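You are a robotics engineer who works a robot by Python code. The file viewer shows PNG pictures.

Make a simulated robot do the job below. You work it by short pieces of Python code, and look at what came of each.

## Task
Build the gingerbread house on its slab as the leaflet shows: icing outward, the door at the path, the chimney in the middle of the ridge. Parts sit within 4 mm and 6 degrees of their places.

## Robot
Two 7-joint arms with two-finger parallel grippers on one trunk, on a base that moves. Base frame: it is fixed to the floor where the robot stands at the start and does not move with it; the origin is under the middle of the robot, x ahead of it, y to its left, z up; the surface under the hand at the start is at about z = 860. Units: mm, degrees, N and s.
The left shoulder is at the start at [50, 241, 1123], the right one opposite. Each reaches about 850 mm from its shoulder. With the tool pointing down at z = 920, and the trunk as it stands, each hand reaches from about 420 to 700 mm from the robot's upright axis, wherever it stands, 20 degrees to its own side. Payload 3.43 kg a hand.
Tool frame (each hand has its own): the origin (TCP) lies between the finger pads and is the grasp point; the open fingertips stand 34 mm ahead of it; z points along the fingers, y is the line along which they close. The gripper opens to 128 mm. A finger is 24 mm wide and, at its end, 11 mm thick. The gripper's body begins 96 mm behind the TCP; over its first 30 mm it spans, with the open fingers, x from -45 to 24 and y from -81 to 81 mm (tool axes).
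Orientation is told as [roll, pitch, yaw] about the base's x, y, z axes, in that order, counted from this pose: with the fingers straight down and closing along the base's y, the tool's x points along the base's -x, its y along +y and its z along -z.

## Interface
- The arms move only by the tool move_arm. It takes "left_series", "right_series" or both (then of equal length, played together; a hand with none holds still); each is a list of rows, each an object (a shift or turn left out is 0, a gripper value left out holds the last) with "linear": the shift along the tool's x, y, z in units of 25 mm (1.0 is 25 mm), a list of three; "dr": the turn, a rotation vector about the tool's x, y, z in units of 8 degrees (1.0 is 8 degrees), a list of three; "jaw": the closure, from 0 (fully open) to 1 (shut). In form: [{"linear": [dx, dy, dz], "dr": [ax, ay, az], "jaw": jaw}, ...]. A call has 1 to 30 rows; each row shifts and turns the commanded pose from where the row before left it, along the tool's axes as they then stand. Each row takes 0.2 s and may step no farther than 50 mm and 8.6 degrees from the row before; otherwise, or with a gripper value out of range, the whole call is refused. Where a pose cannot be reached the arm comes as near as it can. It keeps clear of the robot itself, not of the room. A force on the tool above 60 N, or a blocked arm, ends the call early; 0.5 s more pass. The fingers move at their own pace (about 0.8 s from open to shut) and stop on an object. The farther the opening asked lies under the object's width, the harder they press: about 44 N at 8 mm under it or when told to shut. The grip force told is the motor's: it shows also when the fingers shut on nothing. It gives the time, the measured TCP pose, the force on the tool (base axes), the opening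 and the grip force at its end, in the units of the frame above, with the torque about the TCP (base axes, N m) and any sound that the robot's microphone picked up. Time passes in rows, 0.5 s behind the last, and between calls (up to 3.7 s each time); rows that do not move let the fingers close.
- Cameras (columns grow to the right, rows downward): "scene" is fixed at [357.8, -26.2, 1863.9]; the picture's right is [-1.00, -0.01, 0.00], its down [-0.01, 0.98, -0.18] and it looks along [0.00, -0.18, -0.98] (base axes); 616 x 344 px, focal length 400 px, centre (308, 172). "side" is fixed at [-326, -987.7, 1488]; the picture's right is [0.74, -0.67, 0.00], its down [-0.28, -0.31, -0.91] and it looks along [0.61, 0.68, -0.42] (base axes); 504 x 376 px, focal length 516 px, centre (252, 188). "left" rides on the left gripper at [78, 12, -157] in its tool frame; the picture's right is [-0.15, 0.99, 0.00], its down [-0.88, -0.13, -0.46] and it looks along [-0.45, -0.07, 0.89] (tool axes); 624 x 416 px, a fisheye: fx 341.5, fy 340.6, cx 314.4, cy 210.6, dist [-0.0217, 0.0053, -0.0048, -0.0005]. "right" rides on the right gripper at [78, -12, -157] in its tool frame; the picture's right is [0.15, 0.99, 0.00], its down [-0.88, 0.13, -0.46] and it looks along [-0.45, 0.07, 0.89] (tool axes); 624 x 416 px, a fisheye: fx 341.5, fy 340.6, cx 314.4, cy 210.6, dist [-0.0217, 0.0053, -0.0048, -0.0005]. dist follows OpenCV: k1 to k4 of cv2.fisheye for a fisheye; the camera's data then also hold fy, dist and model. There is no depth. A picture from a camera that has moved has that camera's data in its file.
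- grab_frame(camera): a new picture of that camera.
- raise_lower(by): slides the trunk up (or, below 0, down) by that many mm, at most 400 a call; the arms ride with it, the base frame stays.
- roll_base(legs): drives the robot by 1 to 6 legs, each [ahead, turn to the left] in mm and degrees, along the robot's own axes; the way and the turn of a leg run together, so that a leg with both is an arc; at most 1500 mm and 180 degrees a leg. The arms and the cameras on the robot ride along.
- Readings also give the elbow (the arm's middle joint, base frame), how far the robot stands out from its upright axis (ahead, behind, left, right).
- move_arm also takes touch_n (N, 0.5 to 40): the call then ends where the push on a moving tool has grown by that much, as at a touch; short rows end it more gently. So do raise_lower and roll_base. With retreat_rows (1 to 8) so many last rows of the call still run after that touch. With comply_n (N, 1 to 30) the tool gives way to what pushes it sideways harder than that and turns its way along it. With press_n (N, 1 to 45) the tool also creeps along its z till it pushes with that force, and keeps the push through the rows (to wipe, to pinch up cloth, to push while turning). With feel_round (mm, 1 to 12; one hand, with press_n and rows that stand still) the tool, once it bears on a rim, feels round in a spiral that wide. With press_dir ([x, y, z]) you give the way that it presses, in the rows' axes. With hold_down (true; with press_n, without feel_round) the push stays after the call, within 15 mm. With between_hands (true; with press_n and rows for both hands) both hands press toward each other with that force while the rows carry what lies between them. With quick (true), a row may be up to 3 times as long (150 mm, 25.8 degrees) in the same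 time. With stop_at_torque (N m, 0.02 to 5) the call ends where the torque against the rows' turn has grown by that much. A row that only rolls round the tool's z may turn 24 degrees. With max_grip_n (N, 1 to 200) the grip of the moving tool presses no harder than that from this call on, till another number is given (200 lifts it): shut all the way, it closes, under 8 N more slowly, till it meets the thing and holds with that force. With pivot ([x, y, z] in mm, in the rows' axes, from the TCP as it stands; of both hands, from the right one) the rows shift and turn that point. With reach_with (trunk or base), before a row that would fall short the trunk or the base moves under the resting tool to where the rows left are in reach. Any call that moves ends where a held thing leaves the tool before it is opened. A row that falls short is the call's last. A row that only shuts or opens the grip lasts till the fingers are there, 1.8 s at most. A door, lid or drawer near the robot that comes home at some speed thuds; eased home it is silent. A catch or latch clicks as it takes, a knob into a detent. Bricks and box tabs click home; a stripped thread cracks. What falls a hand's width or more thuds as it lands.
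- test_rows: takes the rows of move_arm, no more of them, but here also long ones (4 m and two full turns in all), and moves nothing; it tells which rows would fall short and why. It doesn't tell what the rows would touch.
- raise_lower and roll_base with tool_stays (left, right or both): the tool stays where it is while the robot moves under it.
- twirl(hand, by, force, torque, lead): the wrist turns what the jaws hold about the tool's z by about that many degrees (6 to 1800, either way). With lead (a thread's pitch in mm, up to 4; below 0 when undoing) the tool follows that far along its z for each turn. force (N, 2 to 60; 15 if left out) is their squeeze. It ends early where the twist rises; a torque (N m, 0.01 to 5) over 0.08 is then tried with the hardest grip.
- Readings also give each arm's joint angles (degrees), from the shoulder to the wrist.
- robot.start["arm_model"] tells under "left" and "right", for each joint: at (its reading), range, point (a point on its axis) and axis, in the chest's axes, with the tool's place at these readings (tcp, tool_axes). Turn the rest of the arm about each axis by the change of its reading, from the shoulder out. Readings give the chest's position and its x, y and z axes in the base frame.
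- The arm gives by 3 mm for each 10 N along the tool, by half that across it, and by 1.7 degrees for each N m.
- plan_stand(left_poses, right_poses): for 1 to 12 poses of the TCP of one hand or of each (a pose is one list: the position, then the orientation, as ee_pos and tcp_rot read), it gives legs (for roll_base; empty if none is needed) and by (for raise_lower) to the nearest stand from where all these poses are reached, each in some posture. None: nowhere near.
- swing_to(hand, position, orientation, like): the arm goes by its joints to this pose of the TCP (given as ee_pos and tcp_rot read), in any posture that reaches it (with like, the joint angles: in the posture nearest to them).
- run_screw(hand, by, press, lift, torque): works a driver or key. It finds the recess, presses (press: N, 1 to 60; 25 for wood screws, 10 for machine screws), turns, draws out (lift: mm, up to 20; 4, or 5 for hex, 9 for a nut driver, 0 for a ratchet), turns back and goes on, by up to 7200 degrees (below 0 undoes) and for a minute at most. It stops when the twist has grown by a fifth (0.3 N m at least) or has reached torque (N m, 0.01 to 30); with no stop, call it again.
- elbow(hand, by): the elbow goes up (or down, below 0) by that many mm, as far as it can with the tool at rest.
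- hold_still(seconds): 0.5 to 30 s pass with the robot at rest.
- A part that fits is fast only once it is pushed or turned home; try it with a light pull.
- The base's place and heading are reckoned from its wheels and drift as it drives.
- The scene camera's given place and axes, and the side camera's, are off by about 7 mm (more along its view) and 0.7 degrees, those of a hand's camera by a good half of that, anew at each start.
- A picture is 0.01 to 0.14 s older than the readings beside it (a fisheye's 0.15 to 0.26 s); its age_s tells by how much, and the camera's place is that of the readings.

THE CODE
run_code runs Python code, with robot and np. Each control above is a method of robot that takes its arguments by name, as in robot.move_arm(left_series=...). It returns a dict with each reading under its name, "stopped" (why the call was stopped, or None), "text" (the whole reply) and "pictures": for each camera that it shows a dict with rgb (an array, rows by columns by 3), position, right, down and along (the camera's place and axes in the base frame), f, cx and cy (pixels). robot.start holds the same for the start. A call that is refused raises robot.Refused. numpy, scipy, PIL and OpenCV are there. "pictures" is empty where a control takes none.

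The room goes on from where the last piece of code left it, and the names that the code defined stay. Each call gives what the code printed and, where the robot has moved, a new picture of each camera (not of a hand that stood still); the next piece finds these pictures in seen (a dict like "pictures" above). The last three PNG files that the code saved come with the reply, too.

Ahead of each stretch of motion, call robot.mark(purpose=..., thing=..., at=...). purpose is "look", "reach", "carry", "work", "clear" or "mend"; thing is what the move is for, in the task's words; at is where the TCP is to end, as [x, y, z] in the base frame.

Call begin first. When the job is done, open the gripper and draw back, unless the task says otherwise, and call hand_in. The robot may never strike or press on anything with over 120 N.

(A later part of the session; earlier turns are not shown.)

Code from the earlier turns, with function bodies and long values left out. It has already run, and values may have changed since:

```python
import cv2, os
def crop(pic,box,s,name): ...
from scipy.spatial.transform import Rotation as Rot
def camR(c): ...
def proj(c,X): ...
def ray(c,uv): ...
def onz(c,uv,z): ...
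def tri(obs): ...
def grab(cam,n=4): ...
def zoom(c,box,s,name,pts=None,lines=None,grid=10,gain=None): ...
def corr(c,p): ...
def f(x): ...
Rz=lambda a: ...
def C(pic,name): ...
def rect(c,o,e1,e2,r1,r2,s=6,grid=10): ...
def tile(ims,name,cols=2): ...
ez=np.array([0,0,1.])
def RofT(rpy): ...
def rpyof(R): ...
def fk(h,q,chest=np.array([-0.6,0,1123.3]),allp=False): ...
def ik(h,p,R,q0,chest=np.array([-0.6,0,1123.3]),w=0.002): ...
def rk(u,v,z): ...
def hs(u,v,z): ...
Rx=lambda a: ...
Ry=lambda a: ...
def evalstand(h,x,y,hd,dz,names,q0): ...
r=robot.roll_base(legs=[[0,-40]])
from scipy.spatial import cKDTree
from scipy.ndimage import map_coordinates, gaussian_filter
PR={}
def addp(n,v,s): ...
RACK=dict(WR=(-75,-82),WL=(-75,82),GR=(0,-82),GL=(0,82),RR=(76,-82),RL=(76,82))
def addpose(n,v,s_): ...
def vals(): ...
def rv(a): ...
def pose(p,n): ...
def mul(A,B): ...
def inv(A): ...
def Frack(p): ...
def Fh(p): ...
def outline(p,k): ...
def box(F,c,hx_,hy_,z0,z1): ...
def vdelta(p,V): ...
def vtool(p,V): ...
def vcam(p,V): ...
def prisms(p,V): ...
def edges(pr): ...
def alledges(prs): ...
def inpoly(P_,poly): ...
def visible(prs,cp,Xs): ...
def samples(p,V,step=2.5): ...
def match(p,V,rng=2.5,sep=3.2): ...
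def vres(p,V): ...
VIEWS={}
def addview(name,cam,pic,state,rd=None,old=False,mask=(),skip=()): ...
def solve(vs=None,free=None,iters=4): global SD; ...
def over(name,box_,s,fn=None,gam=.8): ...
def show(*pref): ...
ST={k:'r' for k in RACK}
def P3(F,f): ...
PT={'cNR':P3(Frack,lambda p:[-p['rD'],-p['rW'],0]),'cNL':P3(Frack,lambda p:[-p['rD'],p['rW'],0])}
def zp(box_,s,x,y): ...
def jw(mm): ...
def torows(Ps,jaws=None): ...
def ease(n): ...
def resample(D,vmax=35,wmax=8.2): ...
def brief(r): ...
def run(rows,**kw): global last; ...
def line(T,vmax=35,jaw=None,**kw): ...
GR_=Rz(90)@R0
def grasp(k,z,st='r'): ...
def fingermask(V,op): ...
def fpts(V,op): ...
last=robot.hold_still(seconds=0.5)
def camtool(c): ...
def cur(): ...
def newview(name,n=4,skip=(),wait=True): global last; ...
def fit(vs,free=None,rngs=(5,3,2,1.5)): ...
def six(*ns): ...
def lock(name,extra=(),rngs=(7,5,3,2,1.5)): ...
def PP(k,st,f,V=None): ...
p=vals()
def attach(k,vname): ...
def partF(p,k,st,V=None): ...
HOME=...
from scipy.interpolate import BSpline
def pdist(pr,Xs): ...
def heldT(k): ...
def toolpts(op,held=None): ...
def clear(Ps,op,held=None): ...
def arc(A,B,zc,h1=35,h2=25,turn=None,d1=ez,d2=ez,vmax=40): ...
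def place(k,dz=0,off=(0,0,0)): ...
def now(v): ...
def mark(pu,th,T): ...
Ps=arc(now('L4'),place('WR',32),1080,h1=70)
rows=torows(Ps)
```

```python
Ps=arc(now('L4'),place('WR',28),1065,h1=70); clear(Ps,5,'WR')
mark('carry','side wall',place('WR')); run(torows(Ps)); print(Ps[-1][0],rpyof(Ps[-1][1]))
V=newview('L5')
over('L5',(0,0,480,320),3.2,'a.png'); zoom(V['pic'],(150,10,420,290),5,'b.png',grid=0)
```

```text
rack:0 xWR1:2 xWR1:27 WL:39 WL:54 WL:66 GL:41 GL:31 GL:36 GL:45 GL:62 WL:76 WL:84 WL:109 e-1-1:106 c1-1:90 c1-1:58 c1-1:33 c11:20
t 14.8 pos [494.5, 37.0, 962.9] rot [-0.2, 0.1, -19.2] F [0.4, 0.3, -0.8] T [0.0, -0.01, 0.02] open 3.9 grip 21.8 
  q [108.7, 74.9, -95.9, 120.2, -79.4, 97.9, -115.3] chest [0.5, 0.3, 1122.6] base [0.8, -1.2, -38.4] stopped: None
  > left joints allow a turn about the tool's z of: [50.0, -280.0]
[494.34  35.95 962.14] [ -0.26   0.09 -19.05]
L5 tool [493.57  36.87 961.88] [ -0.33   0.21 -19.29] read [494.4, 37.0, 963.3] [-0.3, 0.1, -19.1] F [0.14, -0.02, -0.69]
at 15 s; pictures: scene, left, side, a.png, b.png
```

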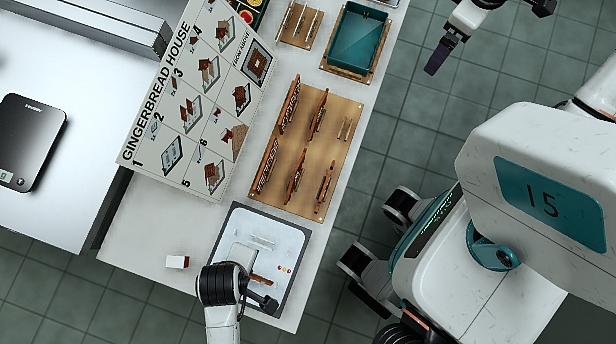

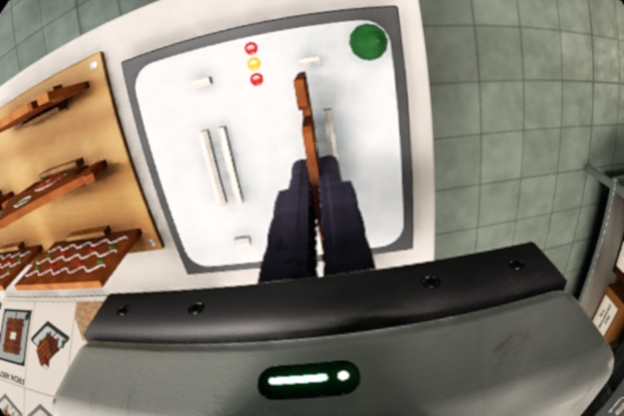

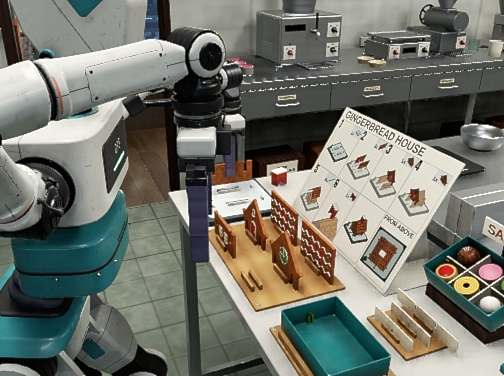

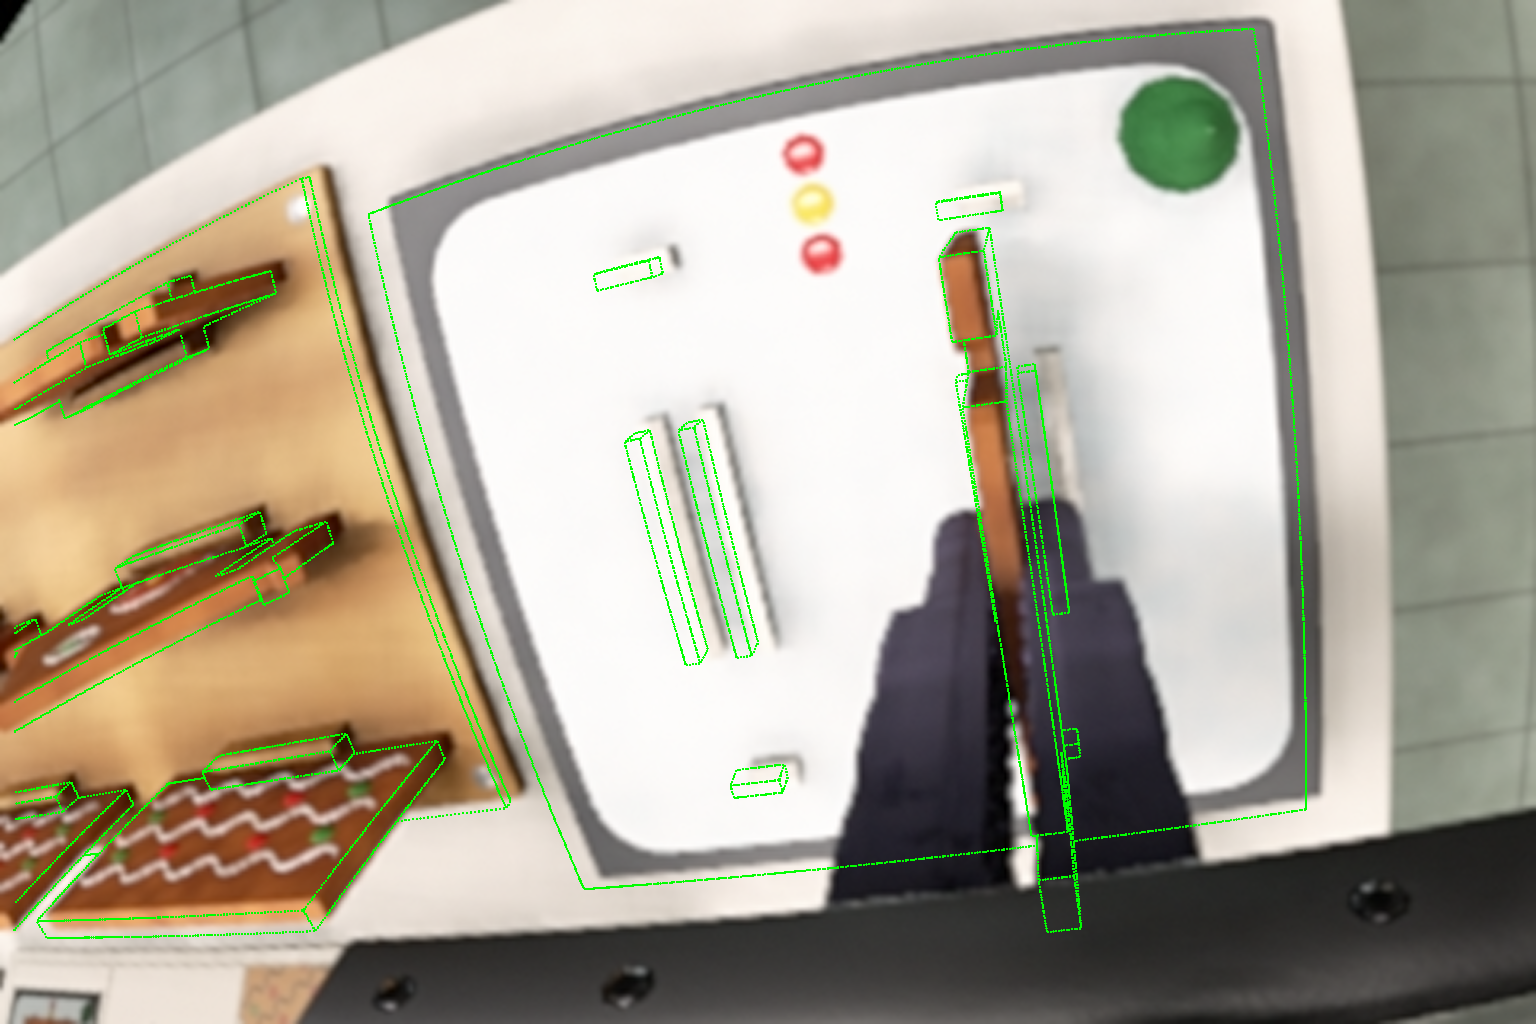

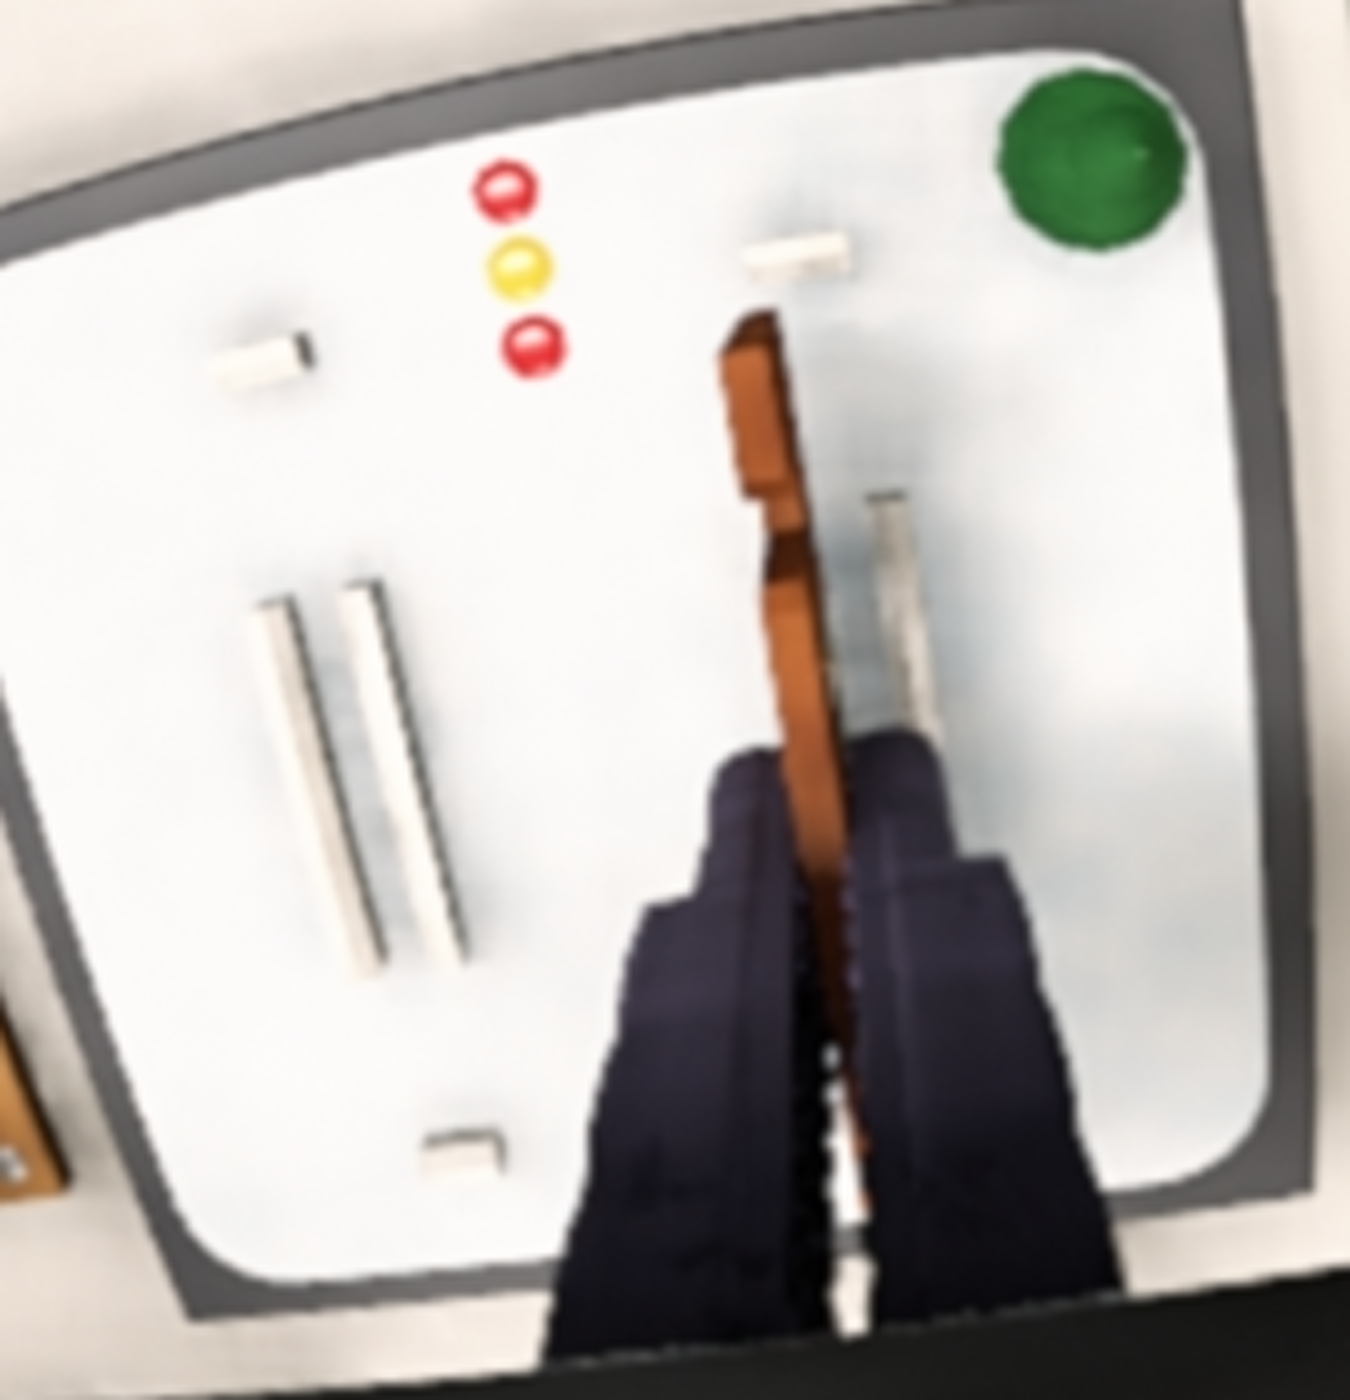

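```python
for i in range(7): addp(f'dq{i}',0,.25)
def jac(V):
    rd=V['rd']; q=np.array(rd['left_joint angles'],float); Rb=np.array(rd['chest axes']).T; a,B=fk('left',q); J=np.zeros((6,7))
    for i in range(7):
        qq=q.copy(); qq[i]+=.01; a2,B2=fk('left',qq); J[:,i]=np.r_[Rb@(a2-a),Rb@Rot.from_matrix(B2@np.linalg.inv(B)).as_rotvec(degrees=True)]/.01
    return J
VIEWS['L0']['rd']=robot.start; VIEWS['L1']['rd']=r
def vdelta(p,V):
    n=V['name']
    if n+'_0' not in p: return np.zeros(3),np.eye(3)
    x=np.array([p[f'{n}_{i}'] for i in range(6)])
    if V['cam']=='left':
        if 'J' not in V: V['J']=jac(V)
        x=x+V['J']@[p[f'dq{i}'] for i in range(7)]
    R=rv(x[3:]); c0=V['tcp'][0]; return c0+x[:3]-R@c0,R
V=VIEWS['L5']
def candies(V,init=None,rad=11):
    p=vals(); c=vcam(p,V); out=[]
    for i,k in enumerate(('red1','yel','red2')):
        uv=proj(c,PT[k](p))[0] if init is None else init[i]
        a=V['pic']['rgb']; sat=a.max(2)-a.min(2)
        m=(sat>45).astype(np.uint8); n,lab=cv2.connectedComponents(m)
        yy,xx=np.mgrid[:a.shape[0],:a.shape[1]]
        for it in range(3):
            E=[]
            for th in np.arange(0,6.28,.2):
                ts=np.arange(3,8.5,.1); d=np.array([np.cos(th),np.sin(th)]); Q=uv+ts[:,None]*d
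                pr_=map_coordinates(a[...,2],[Q[:,1],Q[:,0]],order=3,prefilter=False); E.append(Q[np.argmax(np.gradient(pr_))])
            uv=np.array(cv2.fitEllipse(np.array(E,np.float32))[0])
        out.append((PT[k],uv,.3))
    return out
V['pts']=candies(V,[zp((150,10),5,*xy) for xy in ((506,191),(519,268),(534,346))]); print([x[1] for x in V['pts']])
V['pts']+=[(PT[k],zp((0,0),3.2,*xy),1.) for k,xy in dict(slabFR=(603,877),slabFL=(1321,795),slabNL=(1273,18),slabNR=(387,201)).items()]
solve(iters=3)
fit(list(VIEWS),rngs=(2,1.5))
show('left','right','r','h','t','w','g','f','L','WR','dq','k')
over('L5',(0,0,480,320),3.2,'a.png'); over('L5',(180,40,360,260),7,'b.png',gam=3)
def inhouse(k,v):
    p=vals(); T=mul(inv(Fh(p)),partF(p,k,VIEWS[v]['state'][k],VIEWS[v])); H=HOME[k](p)
    print(k,'off home (house axes)',T[0]-H[0],Rot.from_matrix(T[1]@H[1].T).as_rotvec(degrees=True))
inhouse('WR','L5')
```

```text
[array([250.59,  47.76]), array([253.42,  63.1 ]), array([256.25,  78.83])]
{'L0': (361, 0.14), 'R0': (520, 0.11), 'L1': (459, 0.12), 'R1': (177, 0.12), 'D0': (62, 0.19), 'C0': (136, 0.12), 'L2': (447, 0.15), 'L3': (474, 0.12), 'L4': (463, 0.12), 'L5': (571, 0.15)}
left0=-3.92±0.49  left1=4.56±0.67  left2=-6.85±1.07  left3=0.02±0.10  left4=0.22±0.11  left5=0.35±0.17  right0=6.14±1.17  right1=-1.67±1.28  right2=-0.67±1.42  right3=0.15±0.12  right4=0.22±0.12  right5=-0.25±0.14  rx=366.31±1.00  ry=-270.87±0.87  rz=869.51±1.33  ra=-17.98±0.15  rD=98.82±0.23  rW=163.54±0.31  hx=481.55±0.93  hy=2.07±0.95  hz=875.80±1.35  ha=-19.03±0.15  hD=104.09±0.26  hW=109.21±0.24  hT=13.19±0.60  t=6.77±0.07  wL=63.64±0.19  wH=59.06±0.46  wS=45.26±0.15  wSw=5.16±0.07  wSd=31.13±0.77  gW=57.51±0.41  gH=105.57±0.56  gS=39.28±0.49  gSw=4.82±0.45  gSd=30.08±0.53  gE=61.56±0.24  gEz=43.37±0.42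  gk=8.62±0.21  gkw=7.68±0.18  fL=67.32±0.19  fH=84.97±0.47  ft=6.56±0.13  WRr_0=-74.27±0.26  WRr_1=-81.53±0.27  WRr_2=0.01±0.10  WRr_3=0.00±0.05  WRr_4=0.17±0.25  WRr_5=-0.01±0.09  L0_0=0.15±0.37  L0_1=0.96±0.37  L0_2=0.06±0.35  L0_3=0.12±0.07  L0_4=0.04±0.07  L0_5=0.06±0.07  L1_0=0.17±0.81  L1_1=-4.56±0.92  L1_2=-0.24±0.34  L1_3=0.08±0.11  L1_4=0.07±0.11  L1_5=-0.12±0.09  k1=-85.66±0.33  k2=-73.87±0.33  k3=-61.81±0.32  kz=2.78±0.75  kv=0.17±0.19  L2_0=0.85±0.26  L2_1=-0.28±0.25  L2_2=-0.39±0.27  L2_3=0.01±0.07  L2_4=-0.02±0.07  L2_5=0.04±0.06  ftx=11.72±0.62  fto=0.36±0.37  L3_0=-0.51±0.25  L3_1=-0.01±0.24  L3_2=-0.13±0.26  L3_3=0.01±0.07  L3_4=0.01±0.07  L3_5=-0.01±0.06  WRt_0=-0.21±0.45  WRt_1=0.07±0.41  WRt_2=-58.25±0.49  WRt_3=0.13±0.18  WRt_4=0.41±0.27  WRt_5=-0.13±0.32  L4_0=-0.40±0.26  L4_1=-0.01±0.25  L4_2=0.00±0.26  L4_3=0.00±0.07  L4_4=0.02±0.07  L4_5=-0.02±0.06  L5_0=0.07±0.38  L5_1=-0.67±0.37  L5_2=0.70±0.33  L5_3=-0.12±0.07  L5_4=-0.02±0.07  L5_5=-0.02±0.06  dq0=0.24±0.12  dq1=0.17±0.13  dq2=0.15±0.12  dq3=0.10±0.15  dq4=0.04±0.12  dq5=0.11±0.13  dq6=0.37±0.18
WR off home (house axes) [ 0.65 -3.74 30.42] [-0.14 -0.23  0.01]
at 15 s; pictures: a.png, b.png
```

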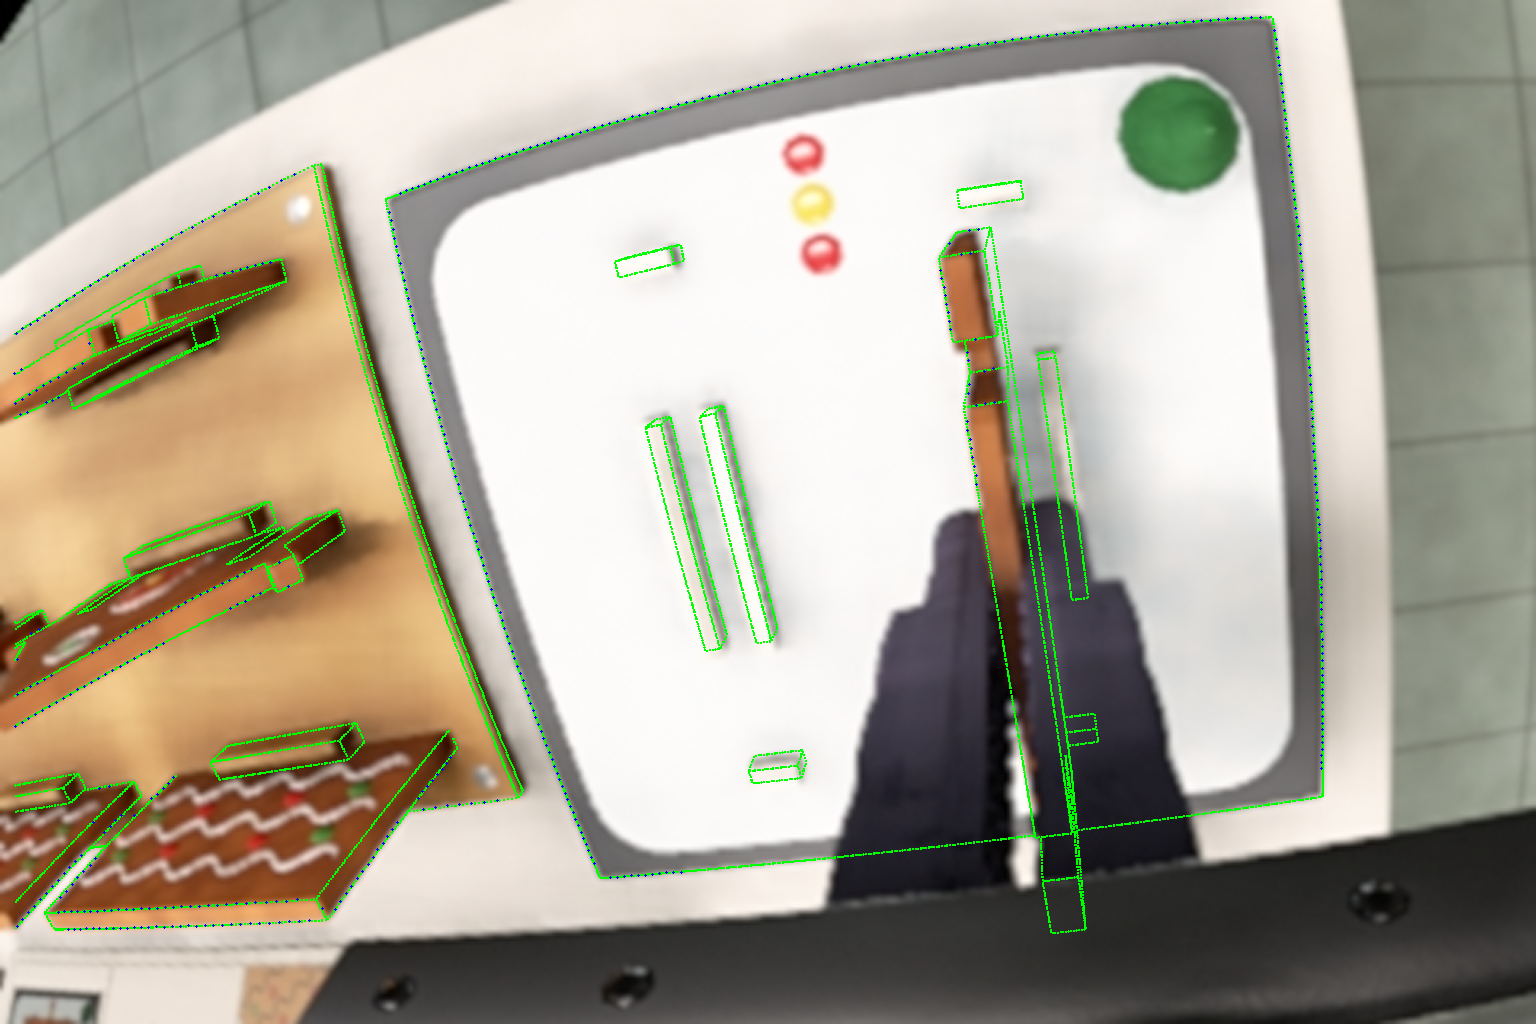

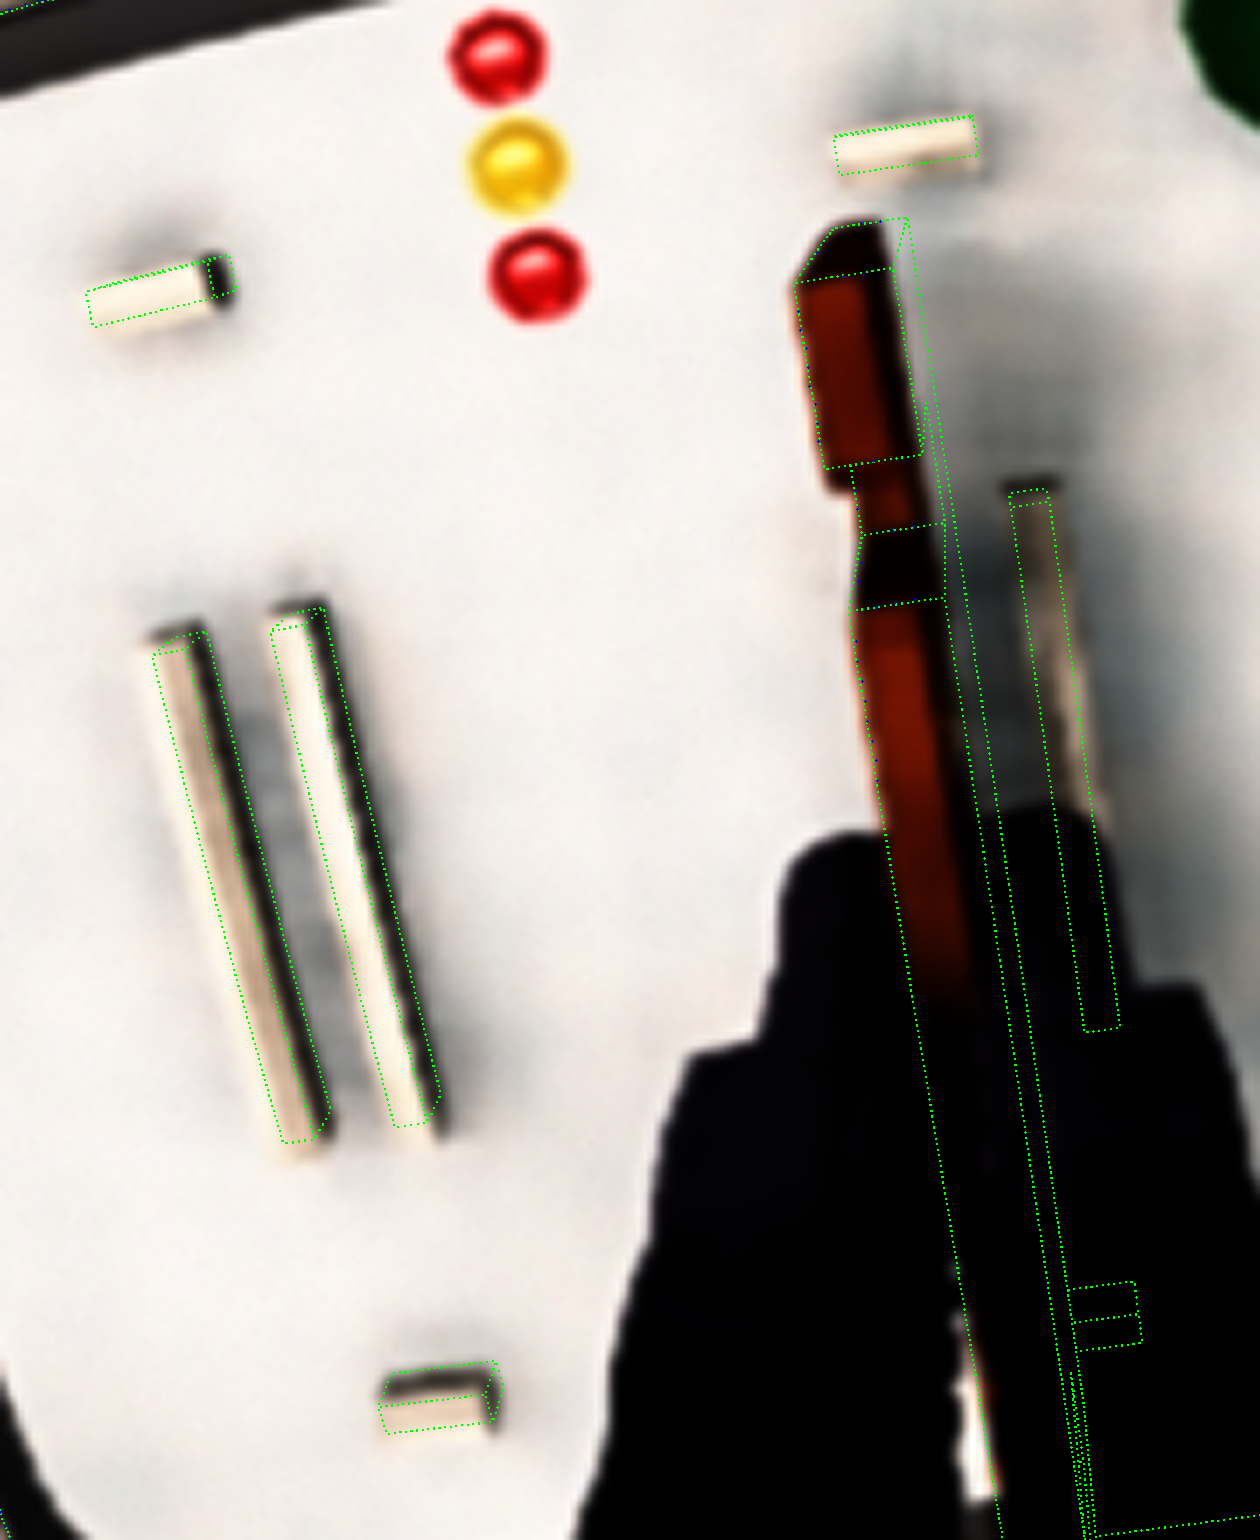

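```python
GAM=2.4
def match(p,V,rng=2.5,sep=3.2):
    I,S,uv,n,N=samples(p,V); I2,_,uv2,_,_=samples(p,V,.7); tr=cKDTree(uv2)
    ok=np.array([np.all(I2[j]==i) for i,j in zip(I,tr.query_ball_point(uv,sep))])
    ok&=np.array([k[0] not in 'xce' and k not in V.get('skip',()) for k in N])
    ok&=~V['mask'][np.round(uv[:,1]).astype(int),np.round(uv[:,0]).astype(int)]
    I,S,uv,n,N=I[ok],S[ok],uv[ok],n[ok],N[ok]
    ts=np.arange(-rng-.5,rng+.51,.125); Q=uv[:,None,:]+n[:,None,:]*ts[None,:,None]; tn=np.c_[n[:,1],-n[:,0]]
    prof=0; lin=[(a/255)**GAM for a in V['sm']]
    for k in (-1,0,1):
        Qk=Q+k*tn[:,None,:]; prof=prof+np.stack([map_coordinates(lin[ch],[Qk[...,1],Qk[...,0]],order=3,prefilter=False) for ch in range(3)],-1)/3
    g=np.linalg.norm(prof[:,8:]-prof[:,:-8],axis=2); tm=ts[4:-4]; j=g.argmax(1)
    ps=255*np.maximum(prof,0)**(1/GAM); gm=np.linalg.norm(ps[:,8:]-ps[:,:-8],axis=2)[np.arange(len(j)),j]
    ok=(j>0)&(j<len(tm)-1)&(gm>12)
    cnt=np.bincount(I[ok],minlength=I.max()+1 if len(I) else 1)
    V['m']=(I[ok],S[ok],(uv+n*tm[j][:,None])[ok],n[ok],N[ok],1/np.sqrt(0.3**2+0.25**2*cnt[I[ok]]))
PR['t'][1]=PR['ft'][1]=6.5
fit(list(VIEWS),rngs=(2,1.5))
show('left','right','r','h','t','w','g','f','WR','dq','k','L5')
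inhouse('WR','L5')
tile([over(v,(275,50,345,200),7,gam=1) for v in ('L3','L4','L5')],'a.png',3)
```

```text
{'L0': (389, 0.15), 'R0': (565, 0.13), 'L1': (525, 0.13), 'R1': (191, 0.13), 'D0': (50, 0.19), 'C0': (136, 0.12), 'L2': (453, 0.12), 'L3': (485, 0.13), 'L4': (473, 0.12), 'L5': (574, 0.13)}
left0=-3.91±0.50  left1=4.56±0.67  left2=-8.38±1.07  left3=-0.12±0.10  left4=0.25±0.11  left5=0.38±0.17  right0=6.11±1.17  right1=-0.70±1.28  right2=-1.68±1.42  right3=0.18±0.12  right4=0.24±0.12  right5=-0.26±0.15  rx=366.86±1.00  ry=-270.62±0.87  rz=869.64±1.33  ra=-17.93±0.15  rD=99.39±0.22  rW=164.12±0.31  hx=481.66±0.93  hy=2.68±0.95  hz=877.20±1.34  ha=-18.95±0.15  hD=104.27±0.26  hW=109.37±0.23  hT=14.72±0.58  t=6.67±0.07  wL=63.87±0.20  wH=59.52±0.45  wS=45.35±0.16  wSw=5.29±0.07  wSd=30.05±0.74  gW=58.12±0.40  gH=106.29±0.52  gS=39.67±0.21  gSw=4.42±0.15  gSd=31.42±0.52  gE=61.91±0.22  gEz=44.36±0.40  gk=8.41±0.19  gkw=7.93±0.17  fL=67.95±0.19  fH=85.92±0.46  ft=6.59±0.13  WRr_0=-74.52±0.25  WRr_1=-81.93±0.28  WRr_2=-0.01±0.10  WRr_3=-0.01±0.05  WRr_4=0.29±0.23  WRr_5=-0.16±0.09  k1=-85.73±0.33  k2=-73.93±0.33  k3=-61.88±0.32  kz=2.59±0.75  kv=0.09±0.19  ftx=11.48±0.62  fto=0.64±0.37  WRt_0=-0.04±0.44  WRt_1=-0.06±0.41  WRt_2=-58.39±0.49  WRt_3=-0.10±0.18  WRt_4=0.13±0.26  WRt_5=0.01±0.30  L5_0=0.15±0.38  L5_1=-0.62±0.37  L5_2=0.76±0.33  L5_3=-0.12±0.07  L5_4=0.02±0.07  L5_5=-0.02±0.06  dq0=0.19±0.12  dq1=0.14±0.13  dq2=0.09±0.12  dq3=-0.03±0.15  dq4=0.10±0.12  dq5=0.13±0.13  dq6=0.37±0.18
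WR off home (house axes) [ 0.62 -4.21 28.52] [-0.4   0.19  0.14]
at 15 s; pictures: a.png
```

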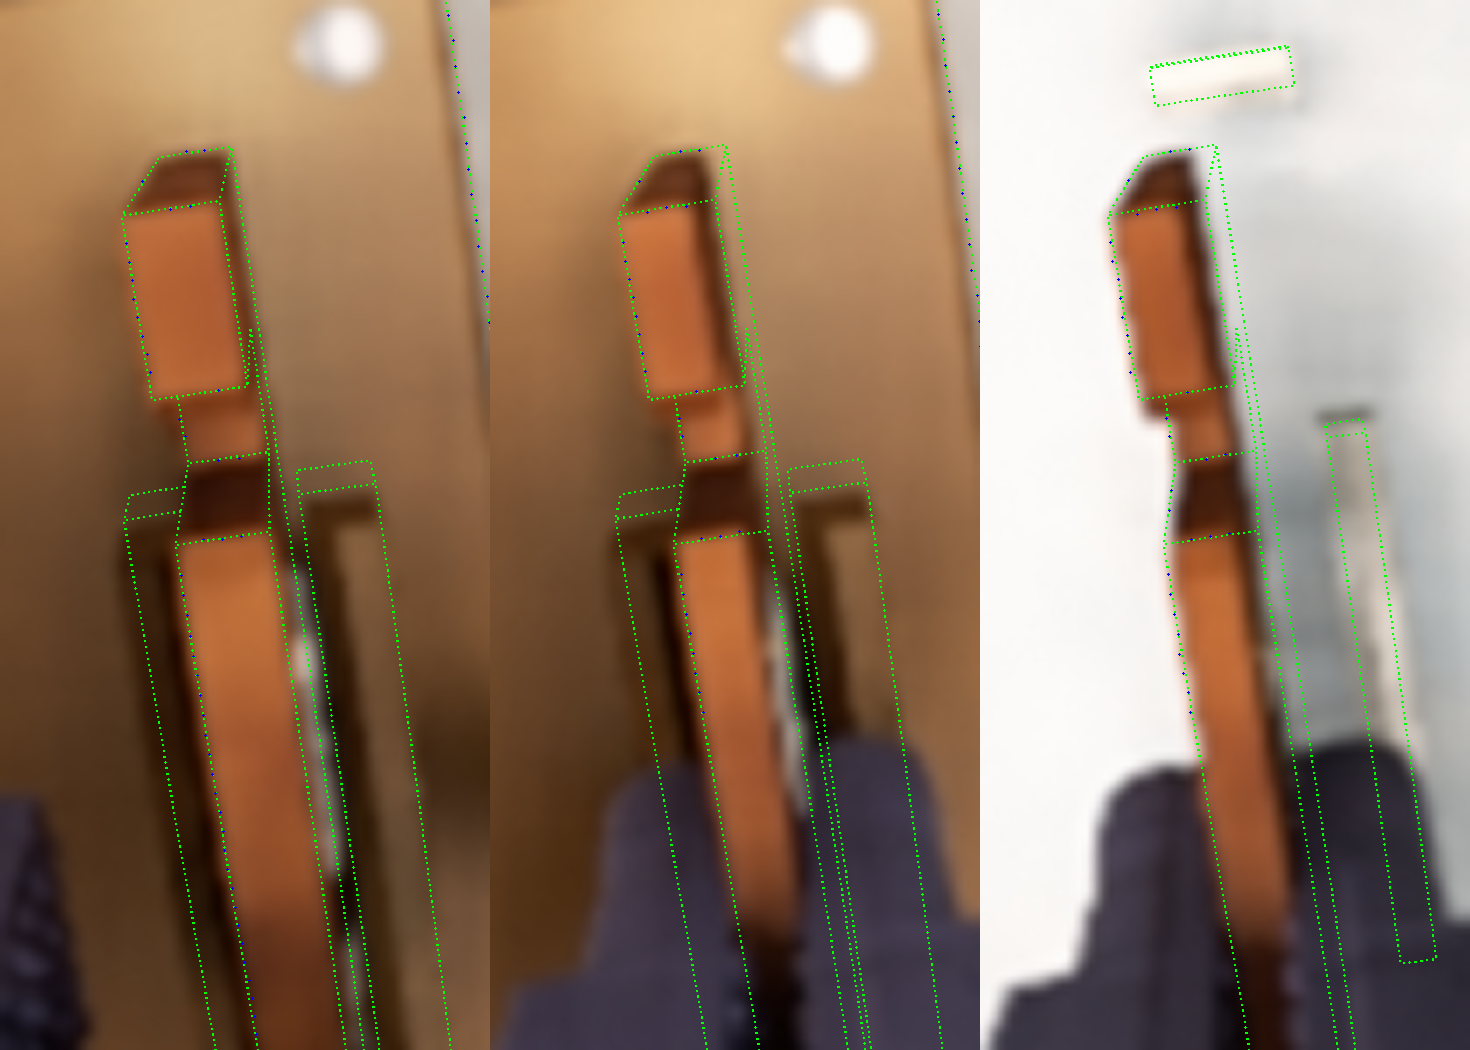

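```python
_pr0=prisms
def prisms(p,V):
    out=_pr0(p,V)
    for k,st in V['state'].items():
        if st=='t': out[k]=out[k][:2]+(p['th'+k],)
    return out
for k in RACK: addp('th'+k,5.2,1)
PR['WRt_0'][0]=.7
for it in range(2):
    p=vals()
    for v in ('L4','L5'): match(p,VIEWS[v],1.1,2.0)
    print(solve(['L4','L5'],six('WRt')+['thWR'],2))
show('WRt','thWR'); inhouse('WR','L5')
# the rails, seen from above
p=vals(); F=Fh(p)
ims=[]
for v in ('L5','L0','L1'):
    c=vcam(p,VIEWS[v]); c['rgb']=np.clip((c['rgb']-150)*2.4,0,255)
    ims.append(rect(c,F[0]+[0,0,4],F[1][:,0],F[1][:,1],(-85,85),(-60,60),4.5))
tile(ims+[over('L5',(275,50,345,130),6.5,gam=1)],'a.png')
```

```text
{'L4': (506, 0.1), 'L5': (719, 0.15)}
{'L4': (515, 0.1), 'L5': (733, 0.15)}
WRt_0=0.78±0.16  WRt_1=-0.15±0.16  WRt_2=-58.29±0.46  WRt_3=-0.21±0.17  WRt_4=0.35±0.12  WRt_5=-0.05±0.17  thWR=4.70±0.08
WR off home (house axes) [ 0.53 -5.03 28.63] [-0.18  0.3   0.09]
at 15 s; pictures: a.png
```

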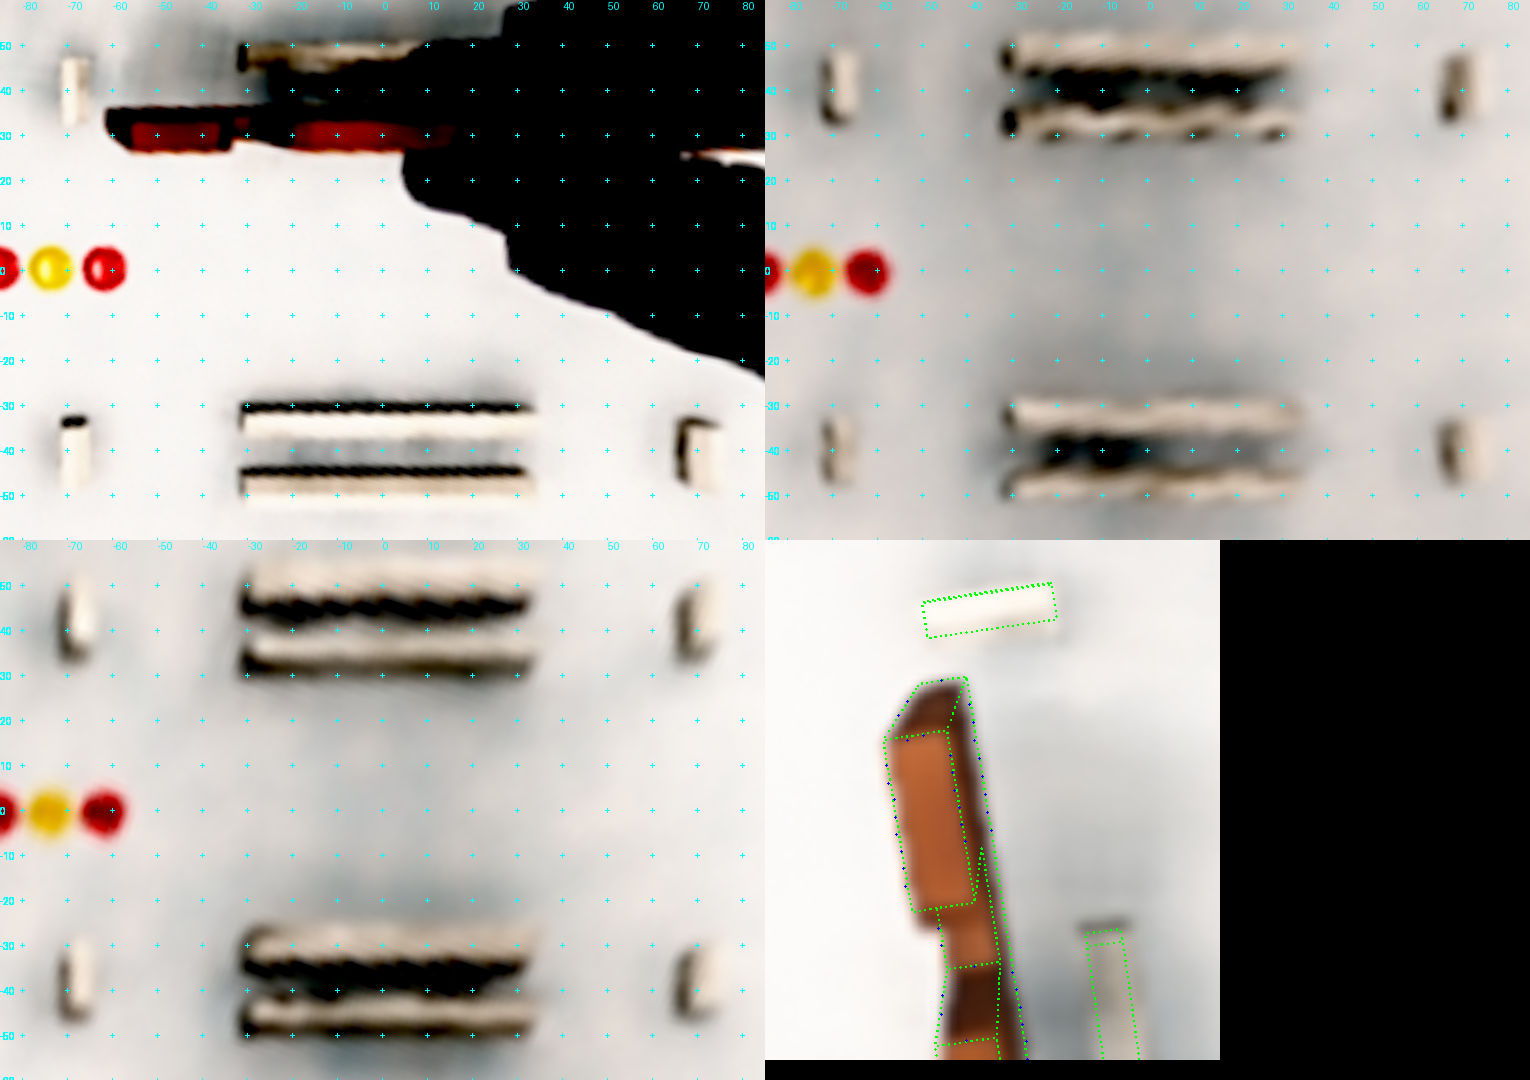

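```python
PR['cS'][0]=PR['cS'][1]=39.8; PR['eS'][0]=PR['eS'][1]=65.8; PR['cg'][0]=PR['cg'][1]=4.3; PR['cw'][0]=PR['cw'][1]=5; PR['cL'][0]=PR['cL'][1]=31
def go(A,B,vmax=12,jaw=None,**kw):
    rows=torows(resample([A,B],vmax))
    if jaw is not None: rows[0]['jaw']=jaw
    return run(rows,**kw)
def look(name,prev=None,held=None,rngs=(3,2,1.5)):
    V=newview(name)
    if prev:
        for i in range(6): PR[f'{name}_{i}'][0]=PR[f'{prev}_{i}'][0]
    lock(name,rngs=rngs)
    if held:
        match(vals(),V,1.1,2.0); inhouse(held,name)
        vres(vals(),V); print('held edge residual',np.mean(abs(V['e'][V['m'][4]==held])))
    return V
go(now('L5'),place('WR',13),10)
look('L6','L5','WR'); over('L6',(100,0,440,300),4,'a.png')
```

```text
t 16.1 pos [494.9, 41.9, 945.8] rot [-0.1, -0.4, -19.1] F [-1.0, -0.7, -0.3] T [-0.02, -0.02, 0.0] open 3.9 grip 22.4 
  q [106.9, 76.3, -96.8, 121.7, -81.8, 95.8, -115.4] chest [0.5, 0.4, 1122.6] base [0.8, -1.2, -38.4] stopped: None
  > left joints allow a turn about the tool's z of: [50.0, -280.0]
L6 tool [494.02  40.19 946.89] [ -0.15  -0.34 -19.33] read [494.9, 41.9, 945.9] [-0.1, -0.4, -19.1] F [0.64, 0.0, -0.28]
{'L6': (534, 0.15)}
L6_0=-0.18±0.21  L6_1=0.08±0.24  L6_2=-0.56±0.40  L6_3=-0.08±0.12  L6_4=0.17±0.10  L6_5=-0.02±0.05
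WR off home (house axes) [-0.19 -0.84 12.3 ] [-0.02 -0.1   0.07]
held edge residual 0.22551020406644076
at 17 s; pictures: scene, left, side, a.png
```

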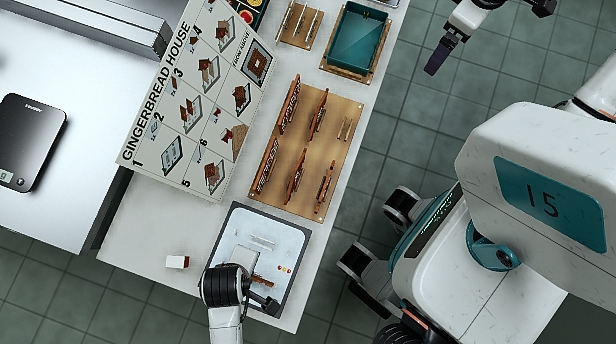

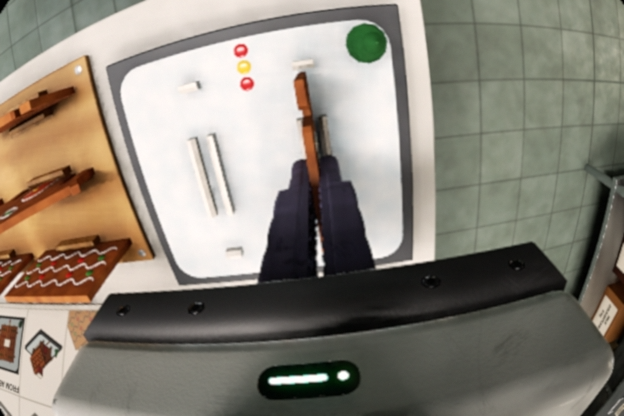

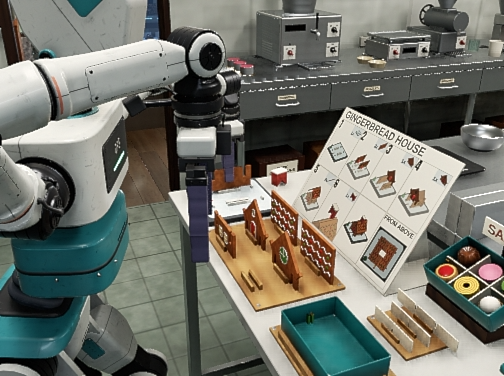

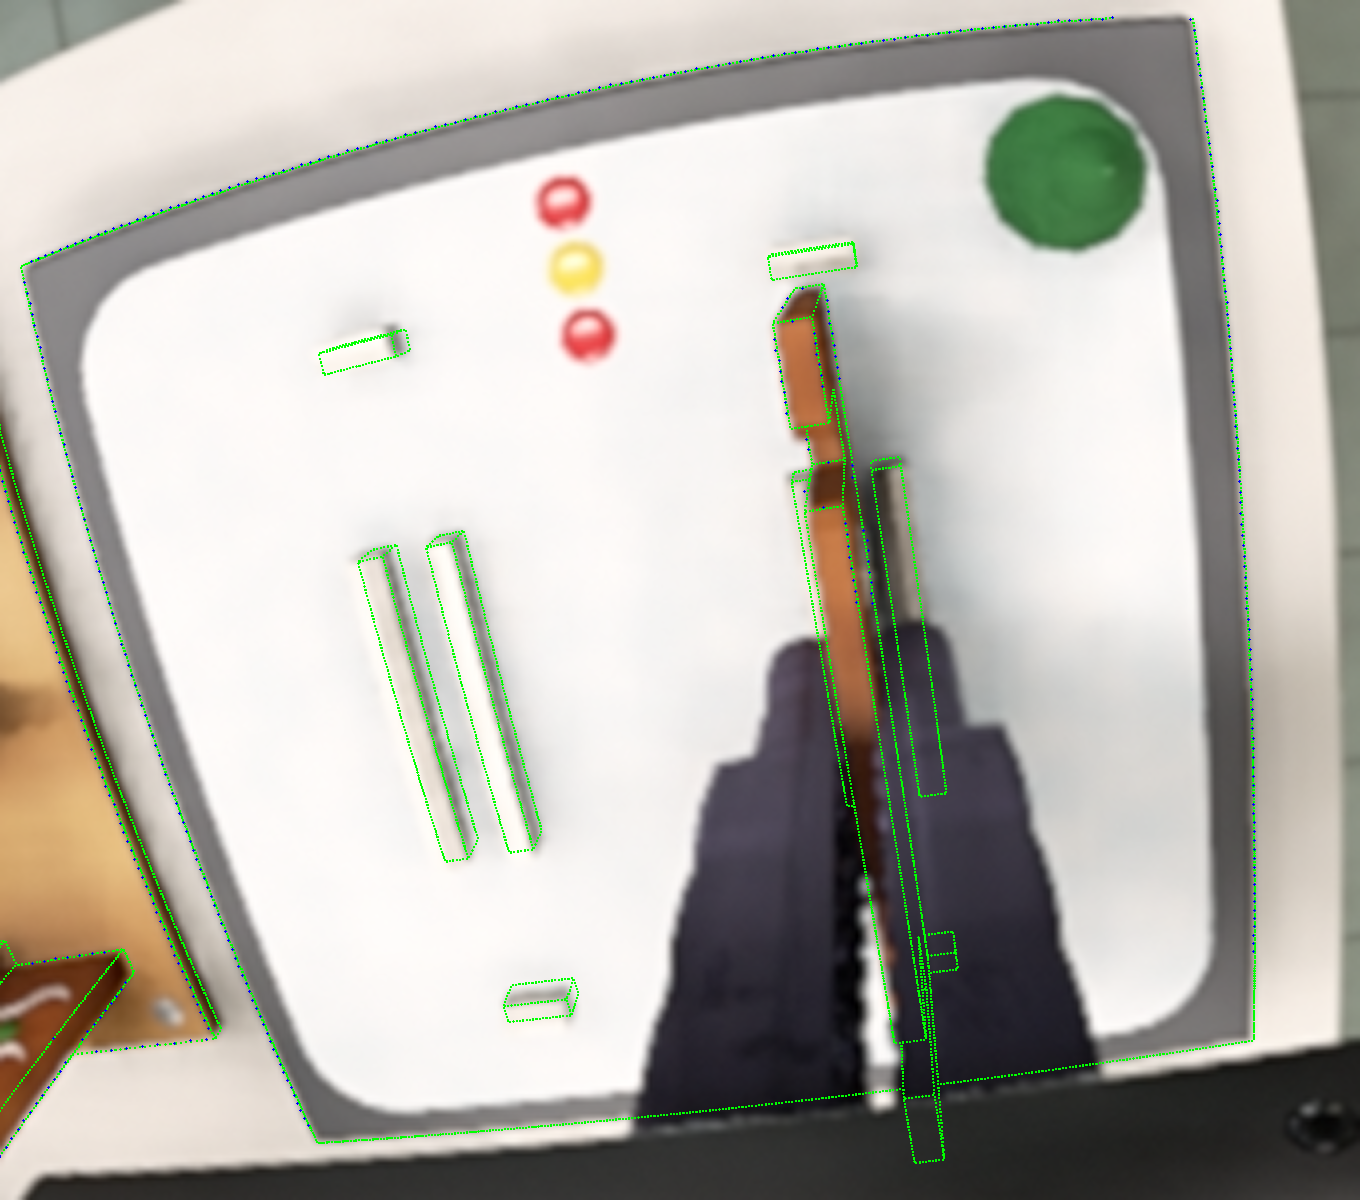

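```python
def setdown(k,v,dzs,touch=3.5,off=(0,0,0)):
    return run(torows([now(v)]+[place(k,dz,off) for dz in dzs]),touch_n=touch)
setdown('WR','L6',[10,7.5,5,3,1.5,0,-1.5,-3])
look('L7','L6','WR'); over('L7',(100,0,440,300),4,'a.png')
```

```text
t 18.4 pos [496.2, 40.5, 936.8] rot [-0.1, -0.3, -19.3] F [-0.2, 0.1, 1.2] T [0.04, 0.02, -0.01] open 3.9 grip 22.3 
  q [107.5, 76.5, -99.3, 122.0, -82.7, 94.1, -115.6] chest [0.4, 0.4, 1122.6] base [0.8, -1.2, -38.4] stopped: stopped in row 6 (left hand): the force on the tool changed by as much as was asked; the commanded pose now lies on the row's line, as far along as the tool got
  > left joints allow a turn about the tool's z of: [50.0, -280.0]
  > stopped in row 6 (left hand): the force on the tool changed by as much as was asked; the commanded pose now lies on the row's line, as far along as the tool got
L7 tool [495.64  40.73 936.81] [ -0.08  -0.21 -19.36] read [496.2, 40.5, 936.8] [-0.1, -0.3, -19.3] F [0.11, -0.05, 0.57]
{'L7': (529, 0.13)}
L7_0=-1.80±0.21  L7_1=-0.14±0.23  L7_2=-0.08±0.38  L7_3=-0.13±0.12  L7_4=0.09±0.10  L7_5=0.01±0.05
WR off home (house axes) [-0.28 -0.52  2.7 ] [ 0.03 -0.06  0.07]
held edge residual 0.2814814814673272
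at 19 s; pictures: scene, left, side, a.png
```

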